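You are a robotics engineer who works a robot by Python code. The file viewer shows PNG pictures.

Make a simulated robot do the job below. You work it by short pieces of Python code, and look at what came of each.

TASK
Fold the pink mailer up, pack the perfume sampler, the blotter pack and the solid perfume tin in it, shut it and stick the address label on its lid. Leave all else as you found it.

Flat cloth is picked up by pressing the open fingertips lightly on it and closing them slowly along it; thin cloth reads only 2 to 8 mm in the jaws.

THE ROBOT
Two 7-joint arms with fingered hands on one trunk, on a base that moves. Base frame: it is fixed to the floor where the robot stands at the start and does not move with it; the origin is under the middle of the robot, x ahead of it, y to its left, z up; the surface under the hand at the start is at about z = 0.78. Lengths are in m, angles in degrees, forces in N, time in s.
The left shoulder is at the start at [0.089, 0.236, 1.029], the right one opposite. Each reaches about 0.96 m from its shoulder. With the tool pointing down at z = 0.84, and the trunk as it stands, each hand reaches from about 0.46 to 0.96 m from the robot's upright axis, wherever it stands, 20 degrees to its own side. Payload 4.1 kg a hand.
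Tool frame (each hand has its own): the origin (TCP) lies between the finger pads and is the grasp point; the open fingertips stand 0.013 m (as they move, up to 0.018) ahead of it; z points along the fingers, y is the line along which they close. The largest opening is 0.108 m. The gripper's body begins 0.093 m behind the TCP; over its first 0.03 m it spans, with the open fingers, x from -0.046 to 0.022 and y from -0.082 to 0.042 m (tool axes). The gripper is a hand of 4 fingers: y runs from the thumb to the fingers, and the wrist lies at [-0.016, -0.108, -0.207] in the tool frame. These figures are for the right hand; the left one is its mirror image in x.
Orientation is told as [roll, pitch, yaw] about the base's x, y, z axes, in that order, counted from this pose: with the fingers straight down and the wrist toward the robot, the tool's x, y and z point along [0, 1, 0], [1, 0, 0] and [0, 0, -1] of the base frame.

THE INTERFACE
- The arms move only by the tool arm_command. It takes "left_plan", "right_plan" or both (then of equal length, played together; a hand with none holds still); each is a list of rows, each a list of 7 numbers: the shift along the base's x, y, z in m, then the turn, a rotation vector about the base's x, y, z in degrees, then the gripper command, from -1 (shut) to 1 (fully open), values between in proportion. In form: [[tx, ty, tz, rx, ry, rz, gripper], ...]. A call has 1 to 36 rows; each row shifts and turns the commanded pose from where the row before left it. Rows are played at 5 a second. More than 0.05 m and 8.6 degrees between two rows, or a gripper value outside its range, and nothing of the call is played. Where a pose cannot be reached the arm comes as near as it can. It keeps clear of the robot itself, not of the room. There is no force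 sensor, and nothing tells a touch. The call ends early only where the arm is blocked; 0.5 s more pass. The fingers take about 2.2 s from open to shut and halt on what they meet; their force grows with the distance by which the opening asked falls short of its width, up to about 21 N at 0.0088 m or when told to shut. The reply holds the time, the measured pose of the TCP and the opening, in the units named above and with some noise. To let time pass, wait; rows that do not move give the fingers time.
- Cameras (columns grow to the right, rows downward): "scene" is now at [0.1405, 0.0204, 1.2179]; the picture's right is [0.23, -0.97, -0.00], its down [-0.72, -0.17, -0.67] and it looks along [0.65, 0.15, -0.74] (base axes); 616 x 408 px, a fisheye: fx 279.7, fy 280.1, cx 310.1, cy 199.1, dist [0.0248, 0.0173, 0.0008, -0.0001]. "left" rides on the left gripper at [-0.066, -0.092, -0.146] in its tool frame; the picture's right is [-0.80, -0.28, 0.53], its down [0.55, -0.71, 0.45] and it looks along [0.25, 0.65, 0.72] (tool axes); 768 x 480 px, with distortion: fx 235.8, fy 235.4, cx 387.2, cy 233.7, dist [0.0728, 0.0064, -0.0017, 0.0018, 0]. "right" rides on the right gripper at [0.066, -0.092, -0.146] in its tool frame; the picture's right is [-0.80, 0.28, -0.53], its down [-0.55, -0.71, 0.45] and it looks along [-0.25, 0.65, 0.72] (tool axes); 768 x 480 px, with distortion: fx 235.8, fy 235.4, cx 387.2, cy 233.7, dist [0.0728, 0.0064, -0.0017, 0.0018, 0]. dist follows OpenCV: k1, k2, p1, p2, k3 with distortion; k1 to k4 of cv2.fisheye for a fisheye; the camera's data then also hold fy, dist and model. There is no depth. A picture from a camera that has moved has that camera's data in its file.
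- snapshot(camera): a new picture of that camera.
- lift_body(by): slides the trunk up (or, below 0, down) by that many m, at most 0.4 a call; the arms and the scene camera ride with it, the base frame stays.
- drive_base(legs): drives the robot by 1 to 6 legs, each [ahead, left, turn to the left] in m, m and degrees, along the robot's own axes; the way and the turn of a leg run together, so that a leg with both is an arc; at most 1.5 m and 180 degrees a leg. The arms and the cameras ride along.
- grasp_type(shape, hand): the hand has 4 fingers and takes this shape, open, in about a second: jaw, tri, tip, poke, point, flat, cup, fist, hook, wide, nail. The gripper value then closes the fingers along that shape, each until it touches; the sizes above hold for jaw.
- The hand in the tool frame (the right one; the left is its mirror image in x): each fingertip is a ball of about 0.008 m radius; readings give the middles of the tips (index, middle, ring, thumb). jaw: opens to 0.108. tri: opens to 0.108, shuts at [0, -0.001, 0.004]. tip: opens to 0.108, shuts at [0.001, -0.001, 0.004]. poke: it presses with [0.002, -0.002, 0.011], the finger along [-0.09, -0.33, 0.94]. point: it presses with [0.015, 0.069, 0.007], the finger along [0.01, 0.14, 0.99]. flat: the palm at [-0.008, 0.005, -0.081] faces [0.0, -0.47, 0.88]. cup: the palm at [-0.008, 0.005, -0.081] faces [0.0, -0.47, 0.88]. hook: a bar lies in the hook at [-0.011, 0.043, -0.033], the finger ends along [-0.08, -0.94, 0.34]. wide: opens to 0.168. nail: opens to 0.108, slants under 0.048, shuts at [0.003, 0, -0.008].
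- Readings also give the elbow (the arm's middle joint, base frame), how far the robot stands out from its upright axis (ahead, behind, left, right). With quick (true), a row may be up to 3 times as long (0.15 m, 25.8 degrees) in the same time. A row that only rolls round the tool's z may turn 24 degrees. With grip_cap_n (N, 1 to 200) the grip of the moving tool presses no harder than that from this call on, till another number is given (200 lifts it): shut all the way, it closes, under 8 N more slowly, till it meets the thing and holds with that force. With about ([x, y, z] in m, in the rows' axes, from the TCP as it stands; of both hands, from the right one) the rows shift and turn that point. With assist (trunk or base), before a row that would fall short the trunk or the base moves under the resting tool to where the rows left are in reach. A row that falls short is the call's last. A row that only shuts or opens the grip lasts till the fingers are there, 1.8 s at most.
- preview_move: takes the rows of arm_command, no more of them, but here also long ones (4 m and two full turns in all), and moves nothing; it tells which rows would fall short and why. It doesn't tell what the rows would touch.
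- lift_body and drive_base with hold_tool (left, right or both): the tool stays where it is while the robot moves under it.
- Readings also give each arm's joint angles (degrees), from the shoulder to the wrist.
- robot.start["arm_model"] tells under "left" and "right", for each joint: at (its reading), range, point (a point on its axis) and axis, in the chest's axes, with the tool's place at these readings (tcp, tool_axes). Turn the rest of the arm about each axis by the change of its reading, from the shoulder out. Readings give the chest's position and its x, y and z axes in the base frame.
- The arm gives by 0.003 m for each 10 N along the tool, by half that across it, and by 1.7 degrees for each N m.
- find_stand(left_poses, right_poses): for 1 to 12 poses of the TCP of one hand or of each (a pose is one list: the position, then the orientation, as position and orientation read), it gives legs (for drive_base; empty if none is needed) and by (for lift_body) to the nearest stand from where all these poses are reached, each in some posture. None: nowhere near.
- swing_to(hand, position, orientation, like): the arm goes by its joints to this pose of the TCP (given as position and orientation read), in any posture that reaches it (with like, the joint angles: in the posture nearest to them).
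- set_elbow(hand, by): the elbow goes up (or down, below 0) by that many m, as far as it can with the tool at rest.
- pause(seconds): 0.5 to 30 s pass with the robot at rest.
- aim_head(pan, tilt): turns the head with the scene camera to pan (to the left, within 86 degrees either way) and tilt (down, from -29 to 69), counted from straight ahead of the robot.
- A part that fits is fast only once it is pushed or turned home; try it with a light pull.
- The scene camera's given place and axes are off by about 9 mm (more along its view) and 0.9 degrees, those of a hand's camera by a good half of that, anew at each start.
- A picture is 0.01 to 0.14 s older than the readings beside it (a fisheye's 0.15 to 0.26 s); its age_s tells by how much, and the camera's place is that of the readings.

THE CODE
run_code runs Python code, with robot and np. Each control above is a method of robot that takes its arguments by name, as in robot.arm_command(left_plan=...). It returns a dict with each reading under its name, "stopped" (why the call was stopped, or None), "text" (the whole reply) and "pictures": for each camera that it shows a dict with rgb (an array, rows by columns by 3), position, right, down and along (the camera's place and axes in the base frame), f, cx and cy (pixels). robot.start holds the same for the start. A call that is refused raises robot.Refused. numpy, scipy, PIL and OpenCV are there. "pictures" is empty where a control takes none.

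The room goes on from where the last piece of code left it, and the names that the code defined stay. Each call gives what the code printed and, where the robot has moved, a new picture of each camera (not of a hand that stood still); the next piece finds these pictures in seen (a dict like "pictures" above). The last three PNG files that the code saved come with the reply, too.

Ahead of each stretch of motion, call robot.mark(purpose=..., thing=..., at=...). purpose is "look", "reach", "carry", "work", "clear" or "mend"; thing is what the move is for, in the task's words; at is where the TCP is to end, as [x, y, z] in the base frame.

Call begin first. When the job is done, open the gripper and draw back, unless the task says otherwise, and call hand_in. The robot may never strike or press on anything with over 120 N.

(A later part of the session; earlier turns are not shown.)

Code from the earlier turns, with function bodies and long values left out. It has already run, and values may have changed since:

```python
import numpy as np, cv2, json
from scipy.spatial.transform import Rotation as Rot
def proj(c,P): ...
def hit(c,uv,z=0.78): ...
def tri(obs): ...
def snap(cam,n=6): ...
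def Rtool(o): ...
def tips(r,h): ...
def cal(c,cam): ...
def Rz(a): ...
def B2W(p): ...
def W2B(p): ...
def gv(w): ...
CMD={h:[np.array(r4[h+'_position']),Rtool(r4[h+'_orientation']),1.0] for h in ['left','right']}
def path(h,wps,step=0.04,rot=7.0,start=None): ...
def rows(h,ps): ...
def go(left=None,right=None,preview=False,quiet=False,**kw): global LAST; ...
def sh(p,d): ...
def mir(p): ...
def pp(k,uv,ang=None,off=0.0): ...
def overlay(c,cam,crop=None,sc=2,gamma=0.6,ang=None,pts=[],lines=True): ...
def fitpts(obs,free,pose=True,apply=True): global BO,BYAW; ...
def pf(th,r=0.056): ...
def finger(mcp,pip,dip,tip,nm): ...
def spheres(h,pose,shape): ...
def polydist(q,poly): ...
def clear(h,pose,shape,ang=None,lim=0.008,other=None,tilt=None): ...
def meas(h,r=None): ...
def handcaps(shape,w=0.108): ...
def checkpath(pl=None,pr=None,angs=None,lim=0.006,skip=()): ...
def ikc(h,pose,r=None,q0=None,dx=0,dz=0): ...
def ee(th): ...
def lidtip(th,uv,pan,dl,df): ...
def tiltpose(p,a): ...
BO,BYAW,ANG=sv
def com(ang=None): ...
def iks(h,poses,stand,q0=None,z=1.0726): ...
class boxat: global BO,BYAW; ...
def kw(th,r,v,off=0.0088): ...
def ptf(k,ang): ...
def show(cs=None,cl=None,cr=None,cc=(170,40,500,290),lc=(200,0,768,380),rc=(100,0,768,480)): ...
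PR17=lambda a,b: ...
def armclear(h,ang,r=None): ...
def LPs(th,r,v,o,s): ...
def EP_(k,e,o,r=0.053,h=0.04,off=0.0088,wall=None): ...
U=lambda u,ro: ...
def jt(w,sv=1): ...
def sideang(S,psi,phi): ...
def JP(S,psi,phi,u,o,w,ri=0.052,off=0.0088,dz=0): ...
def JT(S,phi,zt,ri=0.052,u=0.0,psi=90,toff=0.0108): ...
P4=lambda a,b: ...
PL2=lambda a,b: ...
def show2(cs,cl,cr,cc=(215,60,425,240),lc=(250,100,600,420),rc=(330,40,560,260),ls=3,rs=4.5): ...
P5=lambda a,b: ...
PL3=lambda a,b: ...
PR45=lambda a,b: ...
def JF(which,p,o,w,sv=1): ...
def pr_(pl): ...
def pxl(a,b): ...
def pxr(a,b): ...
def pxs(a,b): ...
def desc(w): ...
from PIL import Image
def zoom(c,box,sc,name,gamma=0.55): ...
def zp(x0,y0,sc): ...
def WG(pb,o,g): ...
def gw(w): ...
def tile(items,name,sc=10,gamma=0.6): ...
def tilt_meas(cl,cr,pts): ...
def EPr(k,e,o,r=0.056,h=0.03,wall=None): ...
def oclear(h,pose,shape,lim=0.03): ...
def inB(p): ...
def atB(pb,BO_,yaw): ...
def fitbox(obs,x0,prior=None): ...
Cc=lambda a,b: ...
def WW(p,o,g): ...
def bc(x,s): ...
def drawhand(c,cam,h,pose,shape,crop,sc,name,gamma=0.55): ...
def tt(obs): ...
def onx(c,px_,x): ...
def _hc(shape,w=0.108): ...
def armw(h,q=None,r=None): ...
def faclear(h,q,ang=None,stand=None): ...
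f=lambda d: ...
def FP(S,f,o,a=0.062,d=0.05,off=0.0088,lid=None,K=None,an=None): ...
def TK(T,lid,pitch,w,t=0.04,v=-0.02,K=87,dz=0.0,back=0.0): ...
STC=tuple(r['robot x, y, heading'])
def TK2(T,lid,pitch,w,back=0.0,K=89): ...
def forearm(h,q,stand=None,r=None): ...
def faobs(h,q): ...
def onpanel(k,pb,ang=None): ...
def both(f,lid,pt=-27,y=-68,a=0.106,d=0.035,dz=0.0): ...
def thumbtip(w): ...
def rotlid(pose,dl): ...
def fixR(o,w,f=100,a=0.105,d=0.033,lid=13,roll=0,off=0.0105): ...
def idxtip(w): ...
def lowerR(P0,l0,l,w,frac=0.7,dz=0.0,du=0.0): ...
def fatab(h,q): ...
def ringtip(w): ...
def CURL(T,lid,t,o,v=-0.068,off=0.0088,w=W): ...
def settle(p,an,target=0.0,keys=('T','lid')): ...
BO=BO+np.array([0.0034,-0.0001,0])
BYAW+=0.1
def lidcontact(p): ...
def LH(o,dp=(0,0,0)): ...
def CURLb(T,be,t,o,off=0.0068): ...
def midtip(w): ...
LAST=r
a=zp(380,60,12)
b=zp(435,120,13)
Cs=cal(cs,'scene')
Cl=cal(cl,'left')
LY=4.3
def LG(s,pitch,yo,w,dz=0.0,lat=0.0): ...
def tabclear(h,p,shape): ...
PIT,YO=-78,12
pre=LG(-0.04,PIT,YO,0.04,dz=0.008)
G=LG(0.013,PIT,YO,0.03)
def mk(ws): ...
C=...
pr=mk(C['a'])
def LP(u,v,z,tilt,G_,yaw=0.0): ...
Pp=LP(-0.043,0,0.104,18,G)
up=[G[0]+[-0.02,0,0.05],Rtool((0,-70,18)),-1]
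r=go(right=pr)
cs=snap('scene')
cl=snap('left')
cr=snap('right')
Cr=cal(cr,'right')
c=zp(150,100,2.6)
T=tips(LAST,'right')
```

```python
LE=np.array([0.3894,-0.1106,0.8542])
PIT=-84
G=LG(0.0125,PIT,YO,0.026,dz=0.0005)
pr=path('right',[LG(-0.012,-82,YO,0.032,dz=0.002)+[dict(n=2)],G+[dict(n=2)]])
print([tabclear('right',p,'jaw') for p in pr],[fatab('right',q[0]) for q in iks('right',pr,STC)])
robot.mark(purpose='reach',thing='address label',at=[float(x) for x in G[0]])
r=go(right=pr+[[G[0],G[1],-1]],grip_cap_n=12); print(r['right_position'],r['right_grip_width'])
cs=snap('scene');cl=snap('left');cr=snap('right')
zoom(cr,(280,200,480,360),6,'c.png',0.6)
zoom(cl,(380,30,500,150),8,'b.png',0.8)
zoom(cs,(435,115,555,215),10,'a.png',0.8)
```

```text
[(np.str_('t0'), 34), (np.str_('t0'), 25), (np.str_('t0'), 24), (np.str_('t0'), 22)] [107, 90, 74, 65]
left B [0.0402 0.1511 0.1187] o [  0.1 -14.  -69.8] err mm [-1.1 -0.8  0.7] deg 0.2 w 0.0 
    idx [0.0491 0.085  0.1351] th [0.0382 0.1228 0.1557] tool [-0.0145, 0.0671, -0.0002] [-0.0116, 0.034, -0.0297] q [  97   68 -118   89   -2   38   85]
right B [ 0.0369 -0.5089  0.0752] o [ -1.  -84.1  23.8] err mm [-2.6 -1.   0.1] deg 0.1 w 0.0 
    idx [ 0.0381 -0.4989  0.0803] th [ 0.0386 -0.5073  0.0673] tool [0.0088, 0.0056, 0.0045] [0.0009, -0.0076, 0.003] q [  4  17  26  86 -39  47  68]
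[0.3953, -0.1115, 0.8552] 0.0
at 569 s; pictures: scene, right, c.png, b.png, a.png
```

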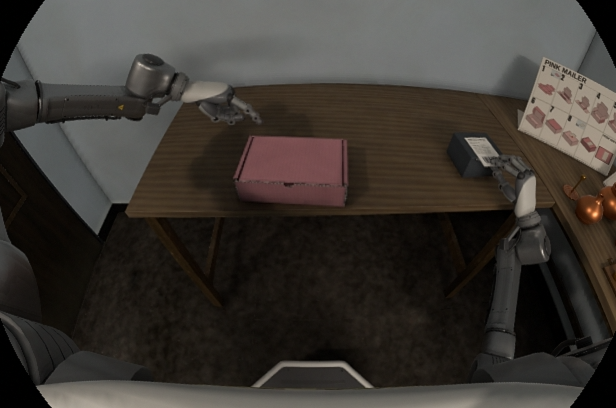

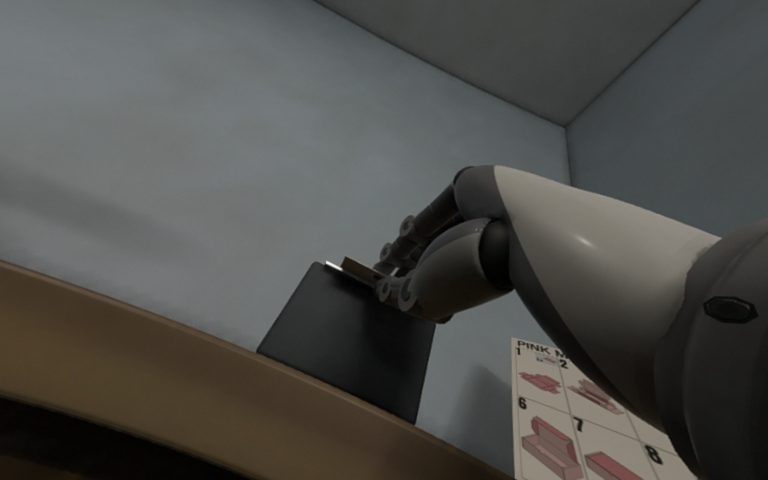

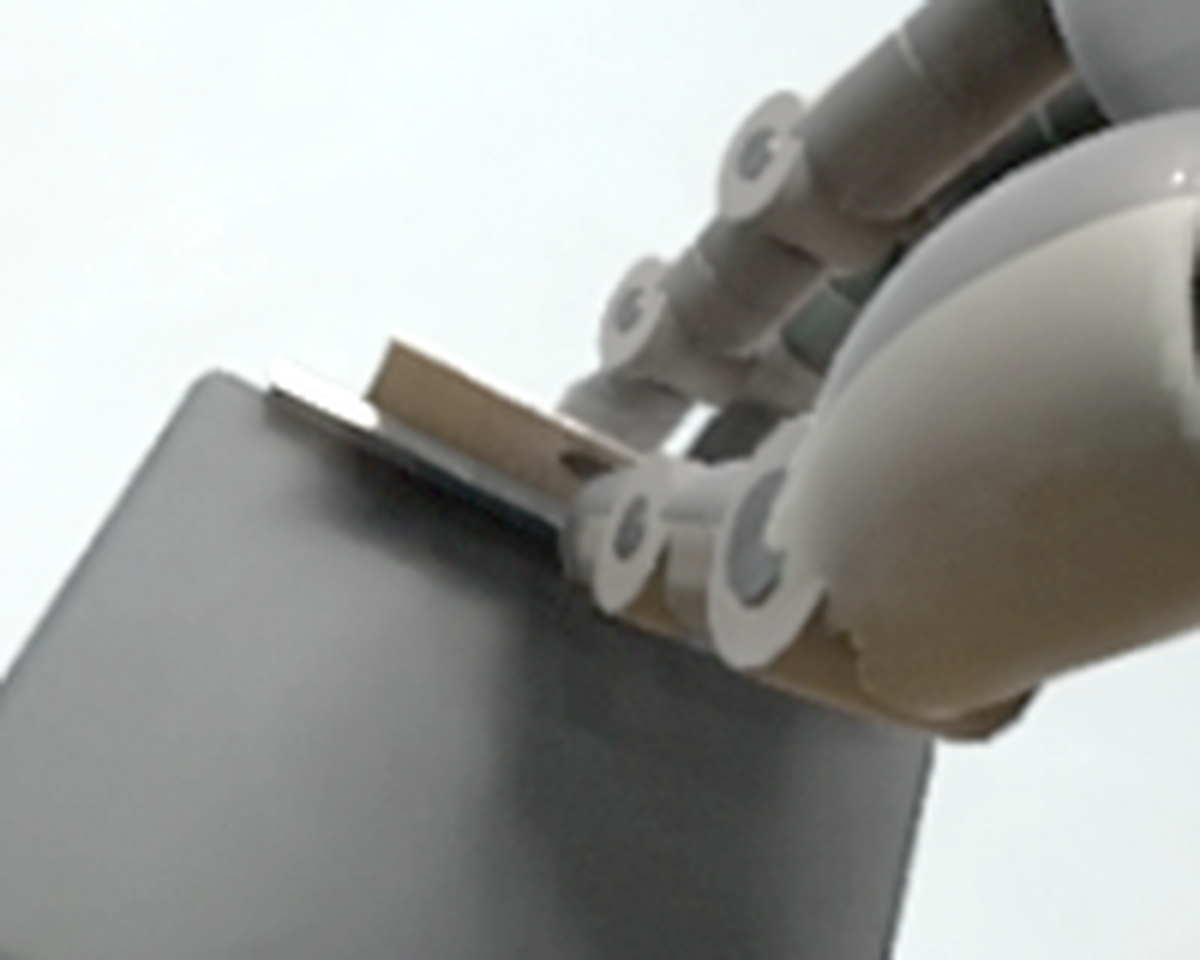

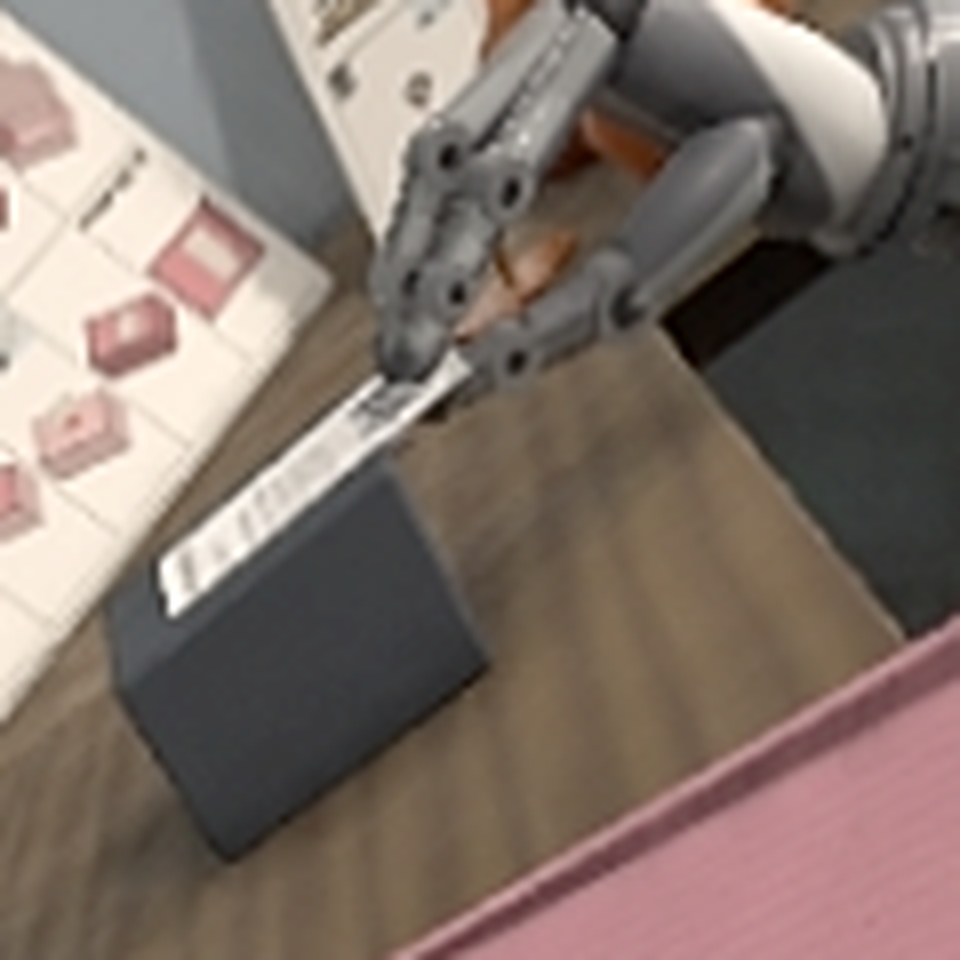

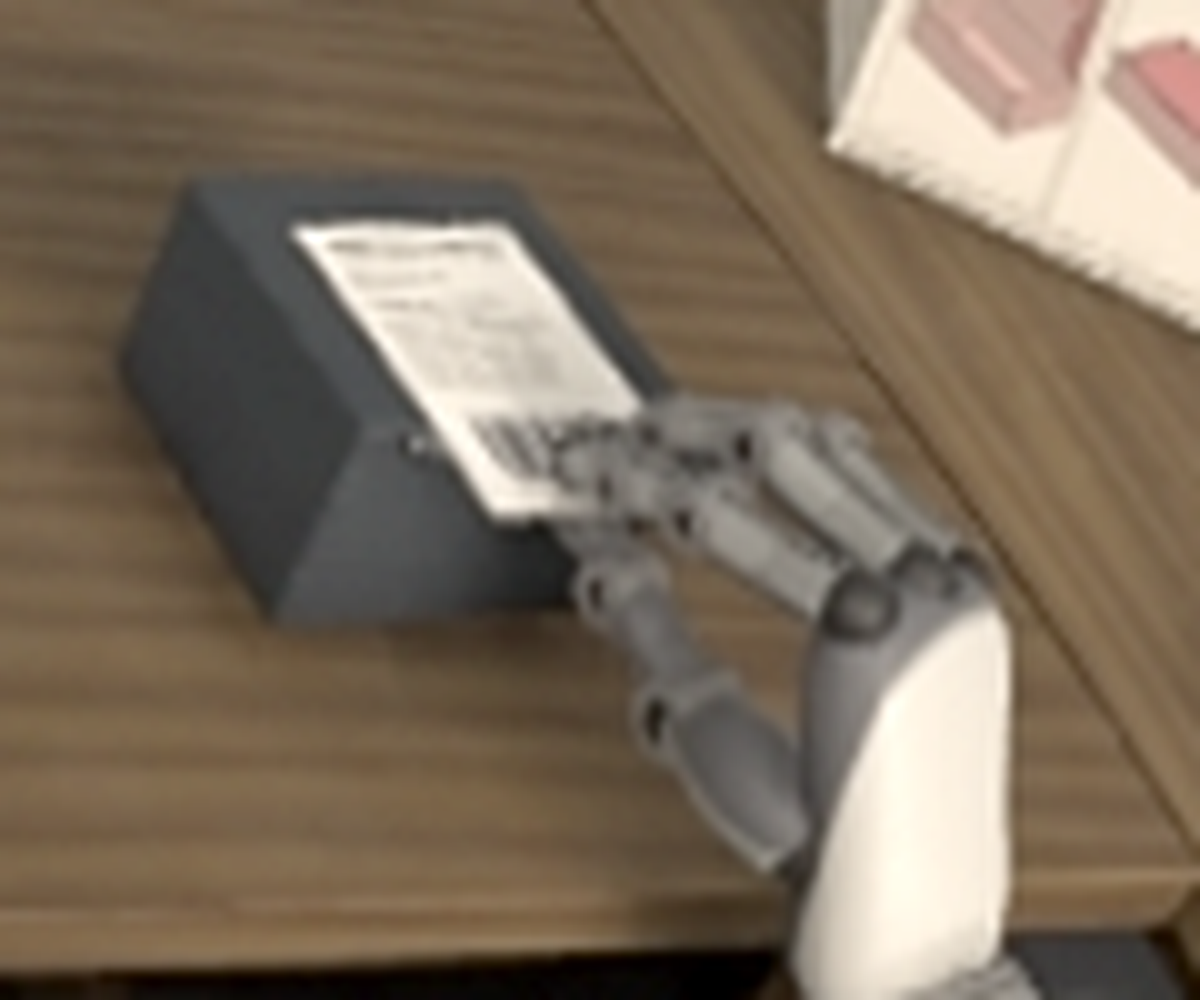

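```python
G0=list(CMD['right'])
d=Rz(LY)
wr=[[G0[0]+d@[-0.006,0,0.006],G0[1],-1,dict(n=2)],[G0[0]+d@[-0.03,0,0.04],G0[1],-1,dict(n=3)]]
robot.mark(purpose='carry',thing='address label',at=[float(x) for x in wr[-1][0]])
r=go(right=path('right',wr)); print(r['right_position'],r['right_grip_width'])
cs=snap('scene');cl=snap('left');cr=snap('right')
zoom(cr,(280,200,480,360),6,'c.png',0.6)
zoom(cl,(380,10,520,150),7,'b.png',0.8)
zoom(cs,(435,115,555,215),10,'a.png',0.8)
```

```text
left B [0.0401 0.151  0.1188] o [  0.1 -14.  -69.8] err mm [-1.1 -0.9  0.8] deg 0.2 w 0.0 
    idx [0.049  0.0849 0.1352] th [0.0381 0.1227 0.1558] tool [-0.0145, 0.0671, -0.0002] [-0.0116, 0.034, -0.0297] q [  97   68 -118   89   -2   38   85]
right B [ 0.0067 -0.5136  0.1149] o [ -0.6 -84.1  23.4] err mm [-3.3 -0.1 -0.2] deg 0.1 w 0.0 
    idx [ 0.0074 -0.5031  0.1188] th [ 0.0077 -0.5118  0.1074] tool [0.0094, 0.0044, 0.0043] [0.0013, -0.0073, 0.0024] q [  0  20  27  95 -39  42  74]
[0.3648, -0.1127, 0.8949] 0.0
at 571 s; pictures: scene, right, c.png, b.png, a.png
```

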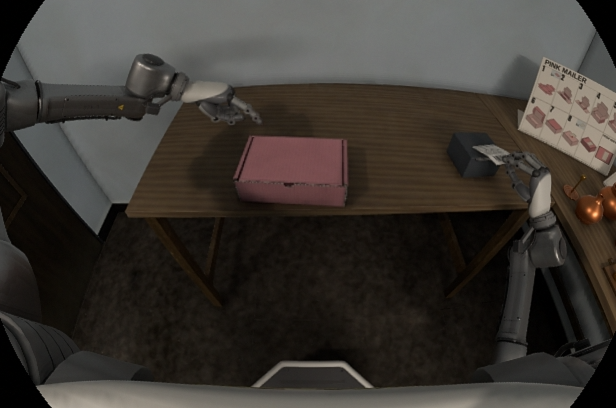

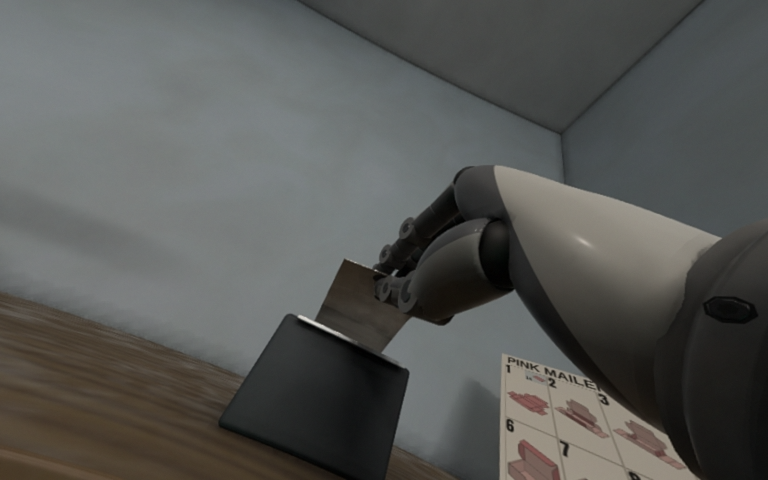

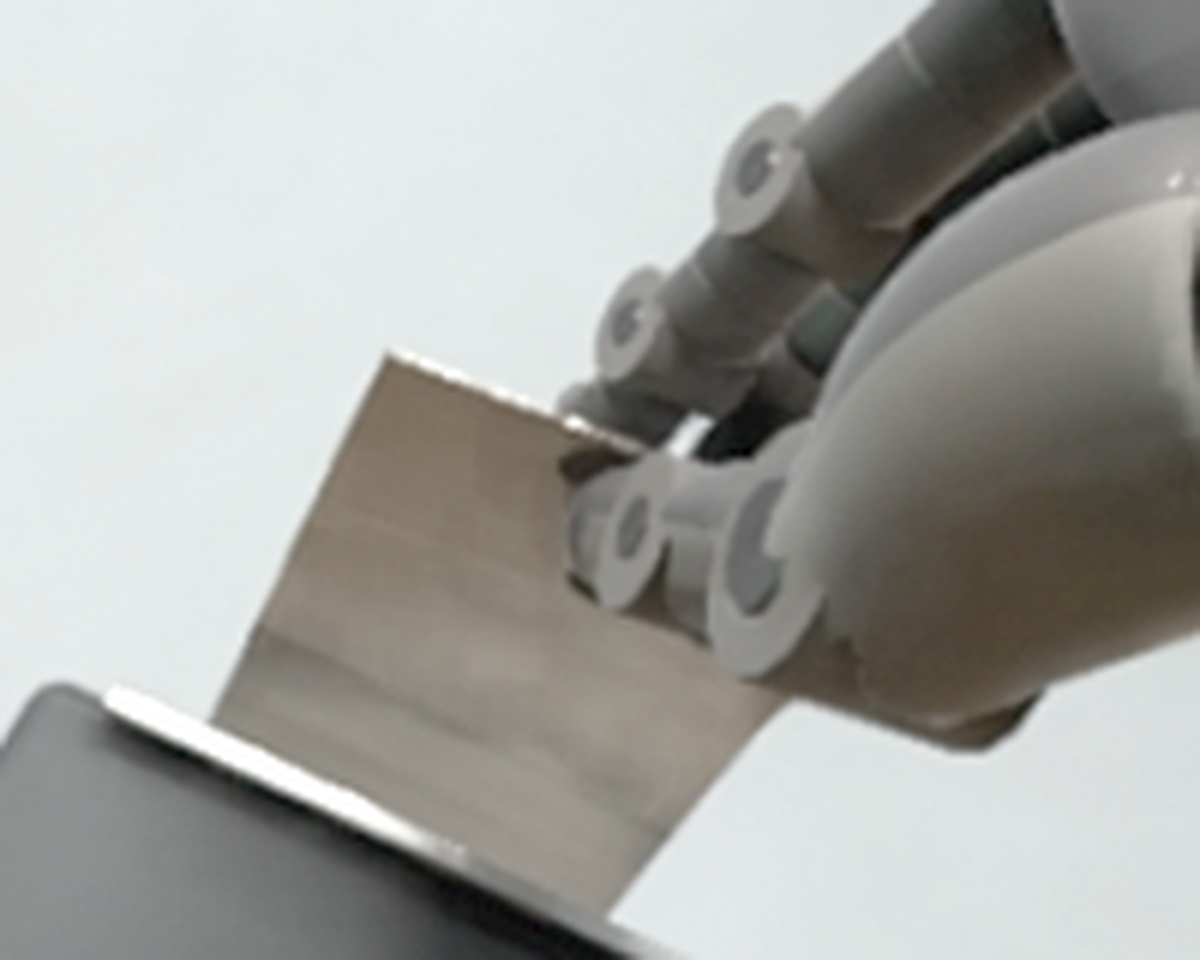

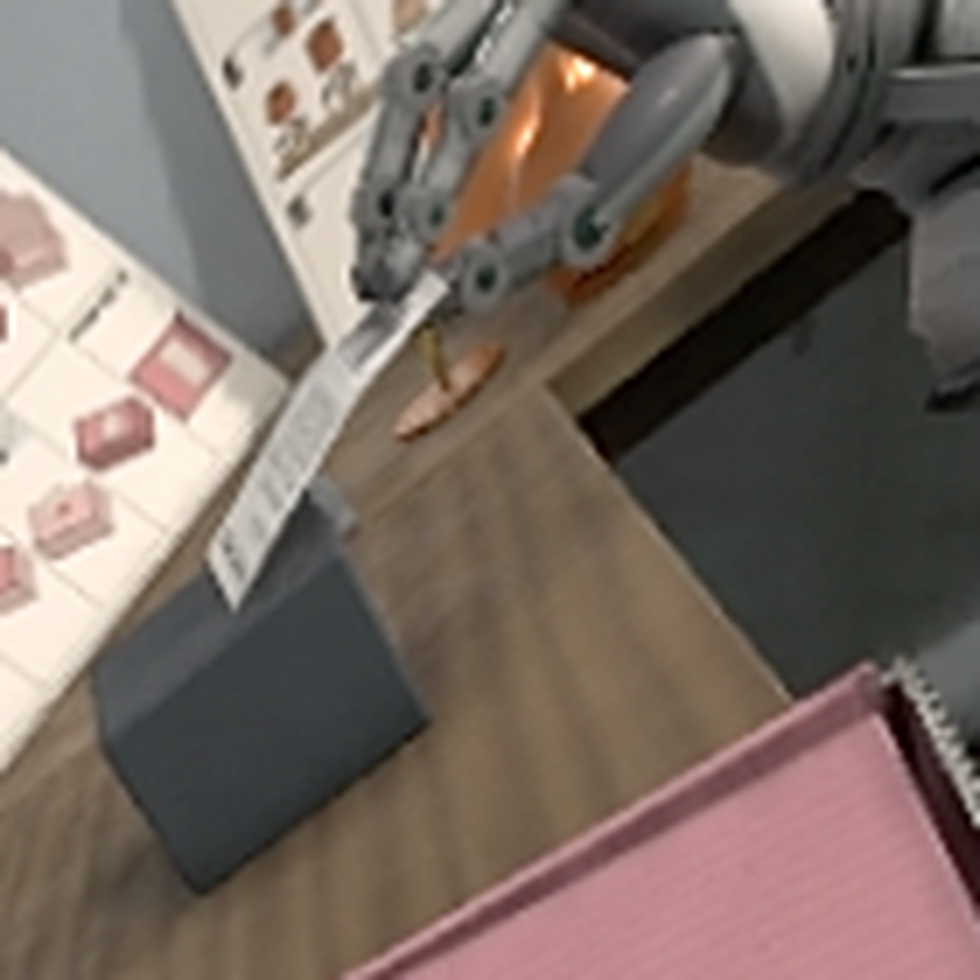

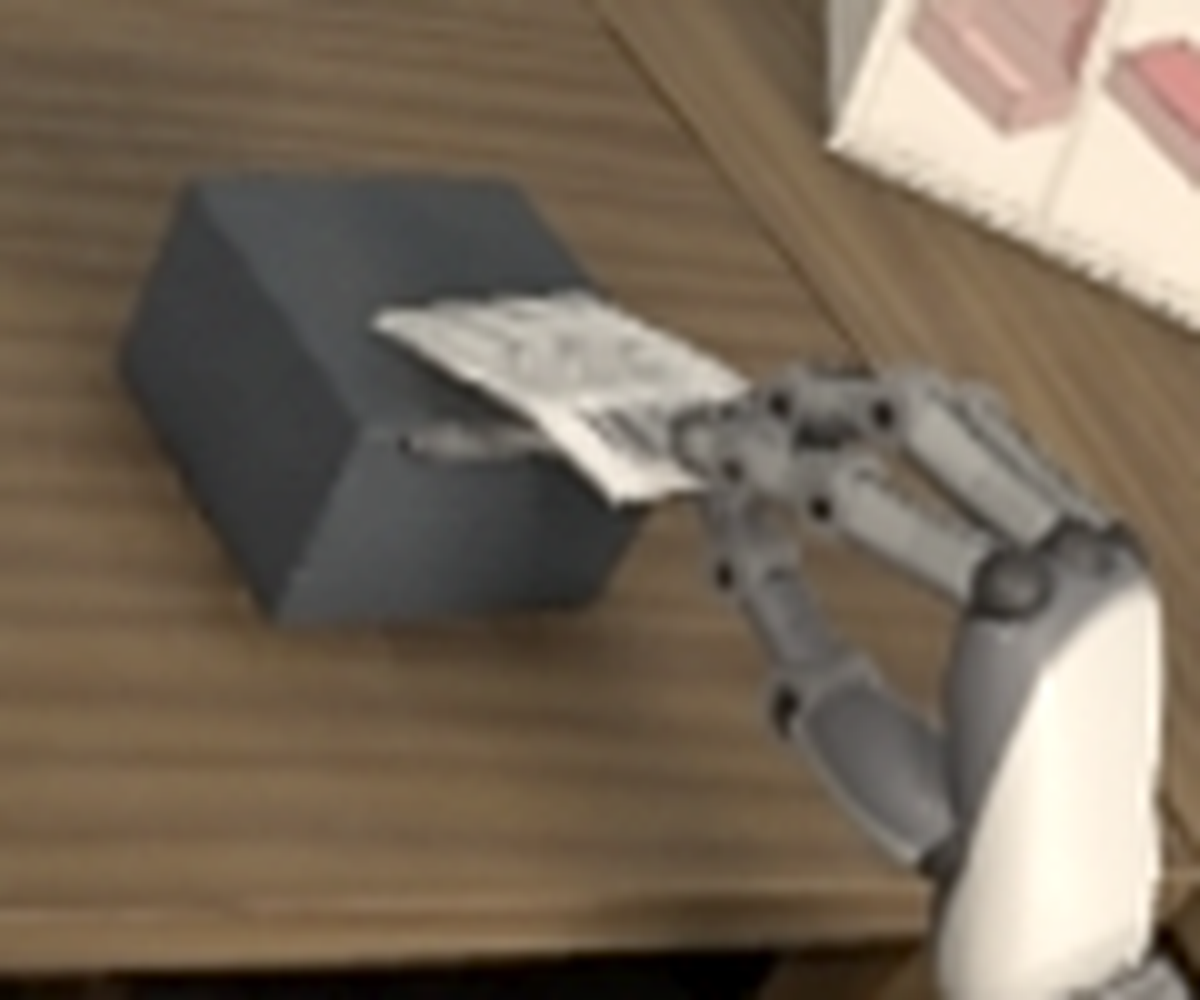

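```python
A=[np.array([0.355,-0.10,0.955]),G0[1],-1]
B=[np.array([0.35,0.0,0.975]),Rtool((0,-80,16)),-1]
Pp=LP(-0.05,0,0.19,6,G0)
pr=path('right',[A,B],step=0.03)
full=path('right',[A,B,Pp,LP(-0.043,0,0.104,12,G0)],step=0.04)
r=robot.preview_move(right_plan=rows('right',full)); print(r['text'].split('\n')[0])
robot.mark(purpose='carry',thing='address label',at=[float(x) for x in Pp[0]])
r=go(right=pr); print(r['right_position'],r['right_grip_width'])
cs=snap('scene');cl=snap('left');cr=snap('right')
zoom(cr,(250,200,490,440),4.5,'c.png',0.6)
zoom(cl,(360,0,520,160),6,'b.png',0.8)
zoom(cs,(435,90,575,215),8,'a.png',0.8)
```

```text
every row is in reach
left B [0.0401 0.1511 0.1188] o [  0.1 -14.  -69.8] err mm [-1.2 -0.8  0.8] deg 0.2 w 0.0 
    idx [0.049  0.085  0.1352] th [0.0381 0.1228 0.1558] tool [-0.0145, 0.0671, -0.0002] [-0.0116, 0.034, -0.0297] q [  97   68 -118   89   -2   38   85]
right B [-0.0231 -0.4037  0.1962] o [ -0.5 -79.9  22.6] err mm [-2.4 -0.4  1.2] deg 0.4 w 0.0 
    idx [-0.022  -0.3931  0.1998] th [-0.0226 -0.4021  0.1886] tool [0.0094, 0.0044, 0.0043] [0.0013, -0.0073, 0.0024] q [ -6  26  14 119 -52  15  90]
[0.3476, -0.0001, 0.9762] 0.0
at 573 s; pictures: scene, right, c.png, b.png, a.png
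```

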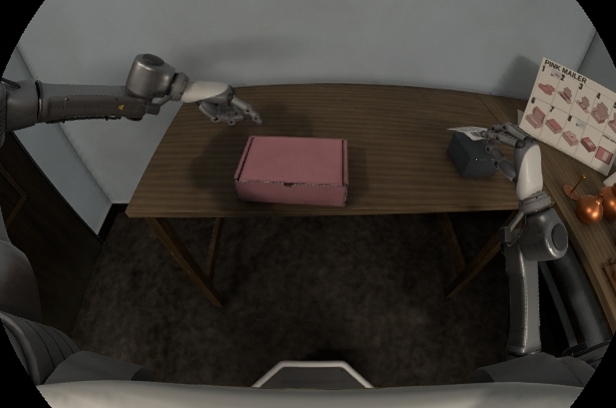

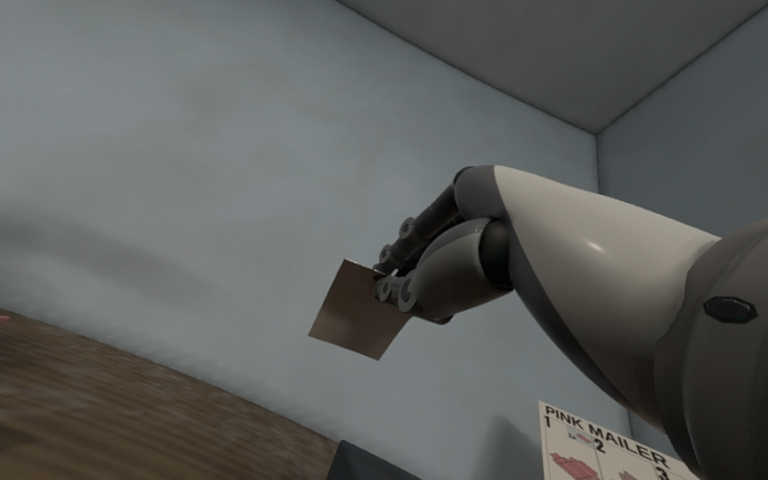

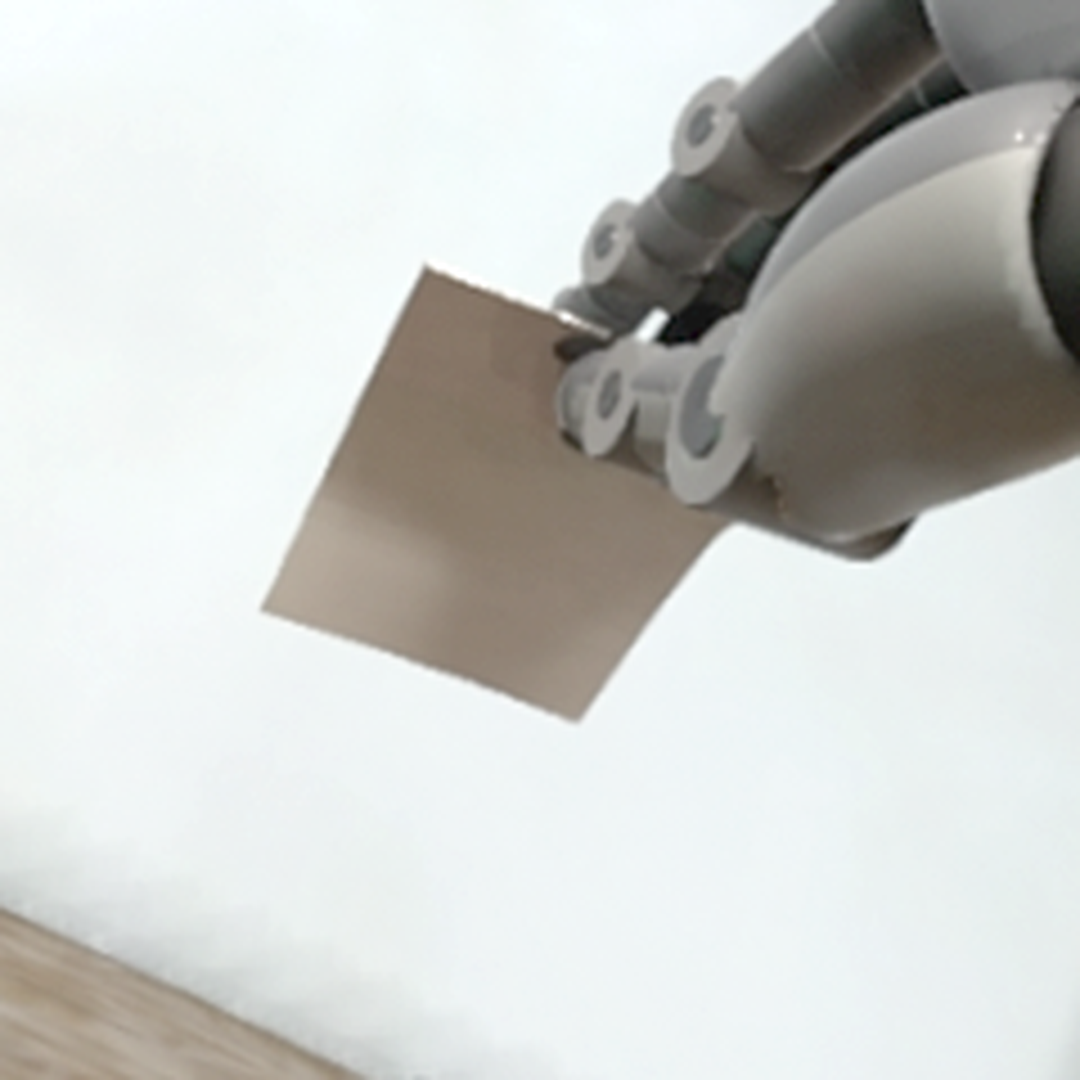

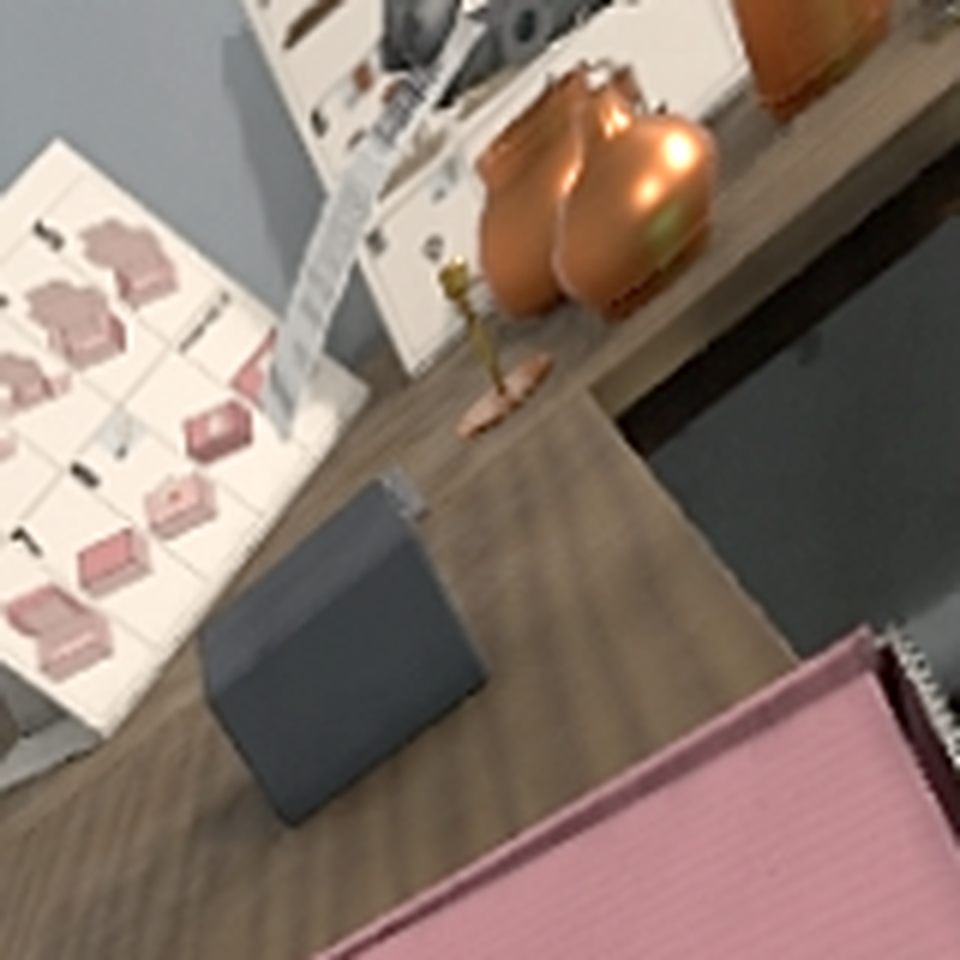

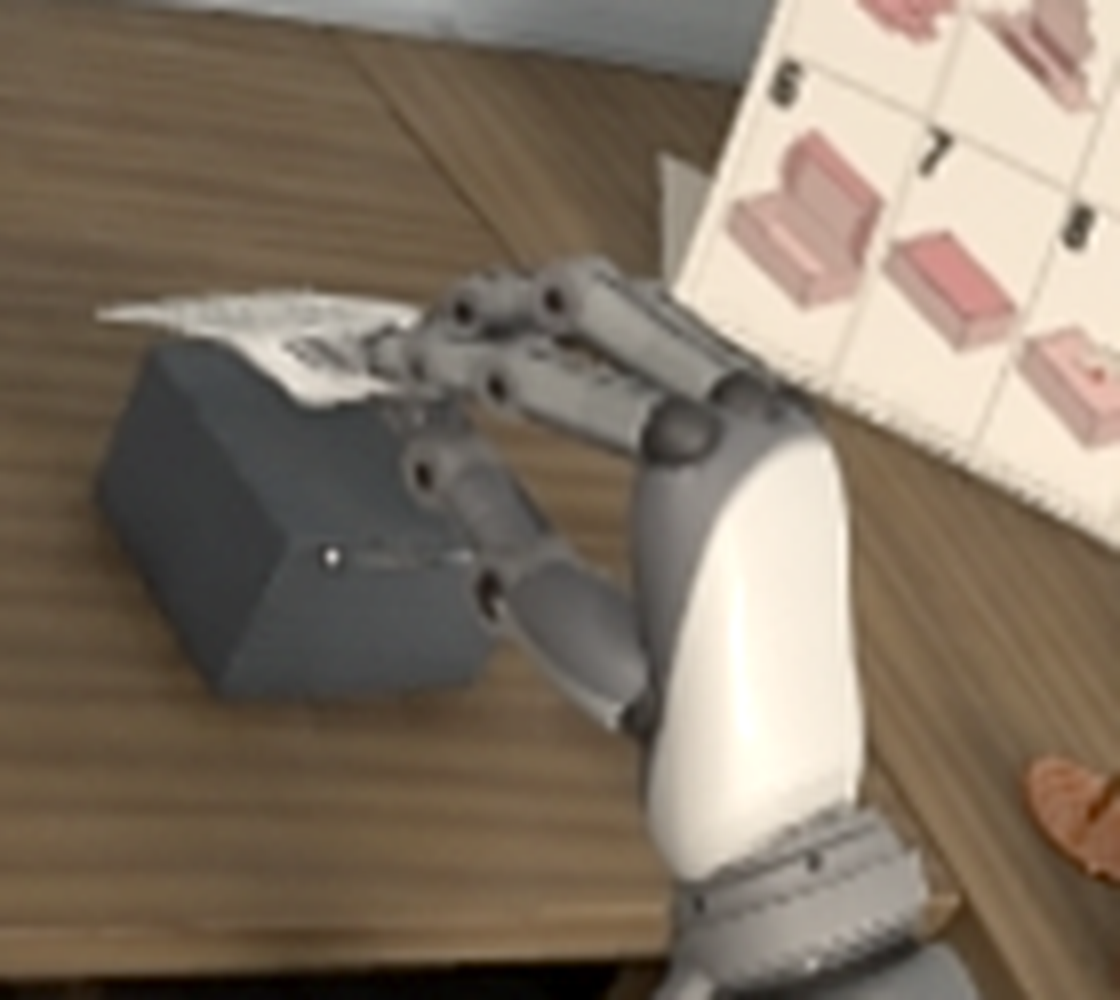

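```python
a=zp(360,0,6); b=zp(435,90,8); c=zp(250,200,4.5)
Cs=cal(cs,'scene'); Cl=cal(cl,'left'); Cr=cal(cr,'right')
NL=tri([(Cr,c(425,265)),(Cs,b(303,407)),(Cl,a(490,22))]); FLc=tri([(Cr,c(261,609)),(Cs,b(97,315)),(Cl,a(284,440))]); FRc=tri([(Cr,c(580,721)),(Cl,a(263,395))])
pt_=np.array(LAST['right_position']); Rt_=Rtool(LAST['right_orientation'])
for n,x in [('NL',NL),('farL',FLc),('farR',FRc)]: print(n,x,'rel',x[0]-pt_,'tool',(x[0]-pt_)@Rt_)
print(np.linalg.norm(FLc[0]-FRc[0]),np.linalg.norm(FLc[0]-NL[0]),np.degrees(np.arctan2(*(FLc[0]-NL[0])[[1,0]])))
print(tri([(Cs,b(97,315)),(Cl,a(284,440))]),tri([(Cr,c(261,609)),(Cl,a(284,440))]))
```

```text
NL (array([0.3346, 0.0402, 0.9709]), [0.0008194257215771278, 0.0009113296335729969, 0.0004032159695641977]) rel [-0.013   0.0403 -0.0053] tool [ 0.0423 -0.0055 -0.0007]
farL (array([0.4365, 0.0438, 0.924 ]), [0.0006513914466516529, 0.00041116601337089627, 0.000696050140822116]) rel [ 0.0889  0.0439 -0.0522] tool [ 0.0184 -0.0343  0.1051]
farR (array([ 0.4427, -0.0305,  0.9304]), [0.0005481156044998392, 0.000548115604499926]) rel [ 0.0951 -0.0304 -0.0458] tool [-0.0548 -0.0305  0.0902]
0.0747463103484807 0.11226311601518958 2.0206856659207686
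(array([0.4366, 0.0434, 0.9242]), [0.0004448492110841278, 0.00044484921108429743]) (array([0.4368, 0.0441, 0.9241]), [0.0006089302651686088, 0.0006089302651684481])
at 573 s; pictures: none, as the robot has not moved
```

```python
LABrel=dict(R=Rt_.copy(),far=((FLc[0]+FRc[0])/2-pt_))
zoom(cs,(225,125,365,215),9,'a.png',0.9)
zoom(cl,(385,90,605,320),4.8,'b.png',0.8)
```

```text
at 573 s; pictures: a.png, b.png
```

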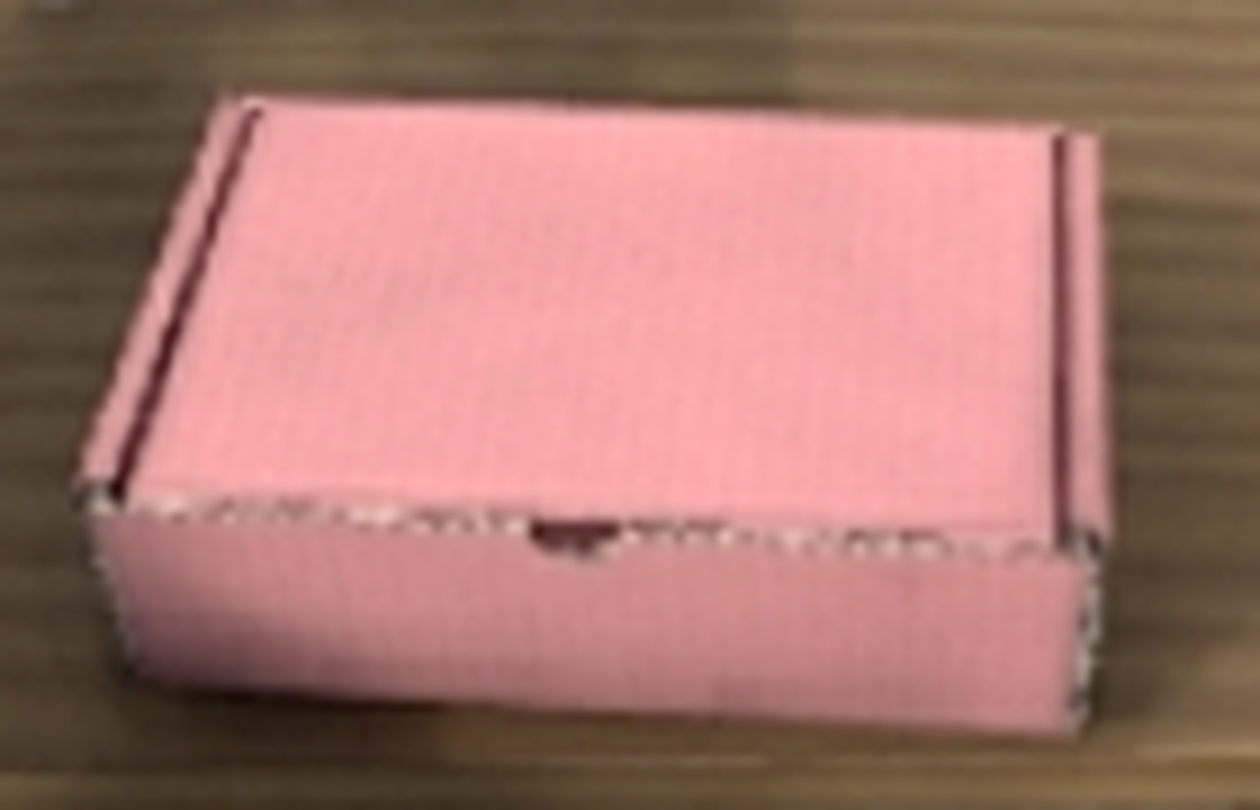

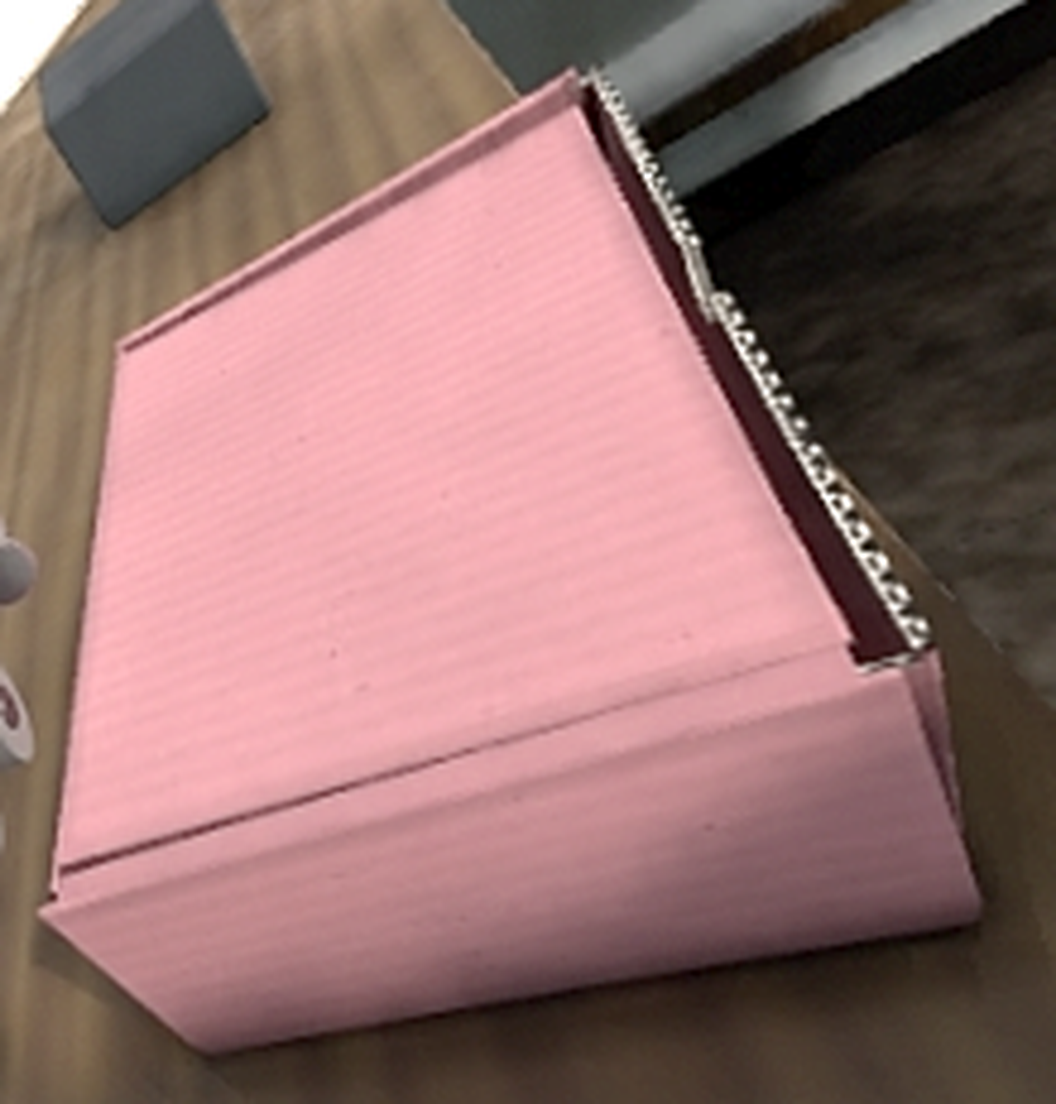

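```python
a=zp(385,90,4.8); b=zp(225,125,9)
Lc={}
for nm,ps,pl_ in [('BL',(266,100),(61,866)),('BR',(1054,124),(124,353)),('FR',(1052,530),(580,108)),('FL',(133,484),(852,640))]:
    x=tri([(Cs,b(*ps)),(Cl,a(*pl_))]); Lc[nm]=W2B(x[0]); print(nm,Lc[nm],x[1][0])
print(np.mean(list(Lc.values()),0))
obs=[(cl,'left','base',(-0.0775,0.1205),a(981,918)),(cl,'left','base',(0.0775,0.1205),a(205,1054)),(cs,'scene','base',(-0.0775,-0.1195),b(1078,738)),(cs,'scene','base',(-0.0775,0.1195),b(135,677)),
(cl,'left','lid',(0.1475,0.108),a(61,866)),(cl,'left','lid',(0.1475,-0.108),a(124,353)),(cl,'left','lid',(0.2965,-0.108),a(580,108)),(cs,'scene','lid',(0.1475,0.108),b(266,100)),(cs,'scene','lid',(0.1475,-0.108),b(1054,124)),(cl,'left','F',(-0.1475,0.118),a(928,642)),(cl,'left','F',(-0.1475,-0.118),a(592,70)),(cs,'scene','F',(-0.1475,0.01),b(527,520))]
fitpts(obs,['lid','K','F']); print(BO,BYAW,pp('lid',[(0.1475,0),(0.222,0),(0.2965,0)]))
```

```text
BL [0.0726 0.1132 0.0722] 0.0011664265842802279
BR [ 0.0742 -0.1057  0.0749] 0.0016571869782437863
FR [-0.0733 -0.1075  0.0691] 0.0022182881017495802
FL [-0.0769  0.1111  0.0701] 0.0016086647464074782
[-0.0009  0.0028  0.0716]
shift mm [-0.4  3.2] turn 1.1 {'lid': np.float64(89.1), 'K': np.float64(92.3), 'F': np.float64(85.4)} res [-0.2 -0.8 -0.  -0.7 -1.2 -0.2  0.6  0.7  0.5 -1.3 -0.4  1.9 -0.6  0.2  0.   0.9 -1.1  1.4 -0.   1.5  0.3 -0.5  0.4  0.9]
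[0.4158 0.4015 0.78  ] -5.444310778008461 [[ 0.0736  0.      0.0719]
 [-0.0008  0.      0.0701]
 [-0.0753  0.      0.0682]]
at 573 s; pictures: none, as the robot has not moved
```

```python
def QL(tilt,roll=4.9,yaw=-4.0): return Rz(BYAW)@Rot.from_euler('y',tilt,degrees=True).as_matrix()@Rot.from_euler('x',roll,degrees=True).as_matrix()@Rz(yaw)
def PL(u,v,z,tilt,g=-1,**k): return [B2W((u,v,z)),QL(tilt,**k)@LABrel['R'],g]
fr=Rz(-BYAW)@QL(4)@LABrel['far']; print(fr)
H1=PL(0.0565-fr[0]+0.001,-fr[1],0.0735-fr[2]+0.014,4)
mid=[np.array([0.365,0.27,0.955]),QL(4,yaw=4)@LABrel['R'],-1]
pr=path('right',[mid,H1],step=0.04)
fin=PL(-0.043,-0.003,0.096,18)
for p,q in zip(pr+[fin],iks('right',pr+[fin],STC)): print(W2B(p[0]),q[0],q[2],fatab('right',q[0]),tabclear('right',p,'jaw'),clear('right',p,'jaw',ANG,0.02,other=('left',CMD['left'],'point')))
r=robot.preview_move(right_plan=rows('right',pr+path('right',[fin,PL(-0.10,-0.003,0.10,18)],start=H1))); print(r['text'].split('\n')[0])
```

```text
[ 0.0886  0.0045 -0.0551]
[-0.0289 -0.3674  0.1921] [ -6  25   8 121 -53  10  87] 23 119 (np.str_('t0'), 151) {}
[-0.0305 -0.3288  0.1893] [ -5  24   1 124 -55   3  86] 20 118 (np.str_('t0'), 148) {}
[-0.032  -0.2902  0.1864] [ -4  23  -5 125 -57  -3  84] 18 115 (np.str_('t0'), 145) {}
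[-0.0335 -0.2516  0.1836] [ -3  22 -12 126 -60  -9  82] 17 116 (np.str_('t0'), 143) {}
[-0.0351 -0.213   0.1807] [ -1  20 -18 126 -62 -15  81] 17 115 (np.str_('t0'), 140) {}
[-0.0366 -0.1744  0.1779] [  2  17 -24 125 -66 -20  80] 18 112 (np.str_('t0'), 137) {}
[-0.0381 -0.1358  0.175 ] [  4  15 -30 124 -69 -25  81] 20 115 (np.str_('t0'), 135) {}
[-0.0364 -0.1029  0.1669] [  7  13 -35 120 -76 -30  84] 23 106 (np.str_('t0'), 126) {}
[-0.0346 -0.0701  0.1588] [ 11  13 -41 116 -80 -39  86] 27 100 (np.str_('t0'), 118) {}
[-0.0329 -0.0373  0.1507] [ 16  12 -47 112 -82 -47  88] 32 96 (np.str_('t0'), 110) {}
[-0.0311 -0.0045  0.1426] [ 20  10 -52 107 -83 -55  89] 32 92 (np.str_('t0'), 102) {}
[-0.043 -0.003  0.096] [ 17   7 -54 110 -69 -60  78] 30 127 (np.str_('t1'), 71) {'F:t1': 0, 'lid:t1': 2, 'T:t1': 3, 'lid:t2': 5, 'T:t2': 5, 'F:t2': 6, 'F:t0': 13}
every row is in reach
at 573 s; pictures: scene
```

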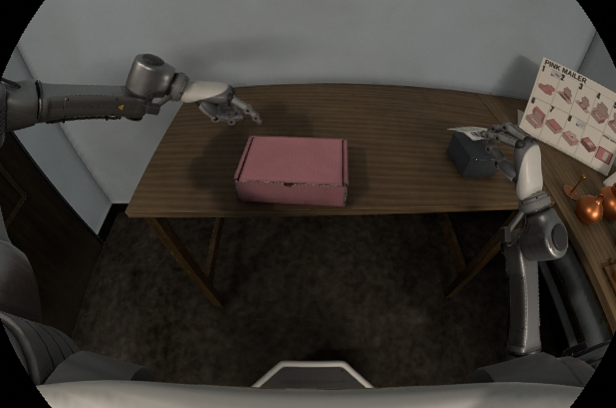

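```python
robot.mark(purpose='carry',thing='address label',at=[float(x) for x in H1[0]])
pr=pr[:-1]+path('right',[H1+[dict(n=2)]],start=pr[-2])
r=go(right=pr); print(r['right_elbow'])
cs=snap('scene');cl=snap('left');cr=snap('right')
zoom(cr,(150,200,490,440),3.5,'c.png',0.6)
zoom(cl,(385,20,605,280),4.2,'b.png',0.8)
zoom(cs,(225,105,365,215),9,'a.png',0.9)
```

```text
left B [0.0443 0.1489 0.1173] o [  0.1 -14.1 -70.9] err mm [-0.5  1.  -0.7] deg 0.3 w 0.0 
    idx [0.0519 0.0827 0.1338] th [0.0417 0.1208 0.1544] tool [-0.0145, 0.0671, -0.0002] [-0.0116, 0.034, -0.0297] q [  97   68 -118   89   -2   38   85]
right B [-0.0341 -0.0042  0.1423] o [ 23.4 -75.8 -11.5] err mm [-2.9  0.3 -0.3] deg 0.1 w 0.0 
    idx [-0.0308  0.0057  0.1465] th [-0.0338 -0.0021  0.1348] tool [0.0094, 0.0044, 0.0043] [0.0013, -0.0073, 0.0024] q [ 20  10 -52 108 -83 -55  87]
[0.028, 0.0962, 0.7143]
at 577 s; pictures: scene, right, c.png, b.png, a.png
```

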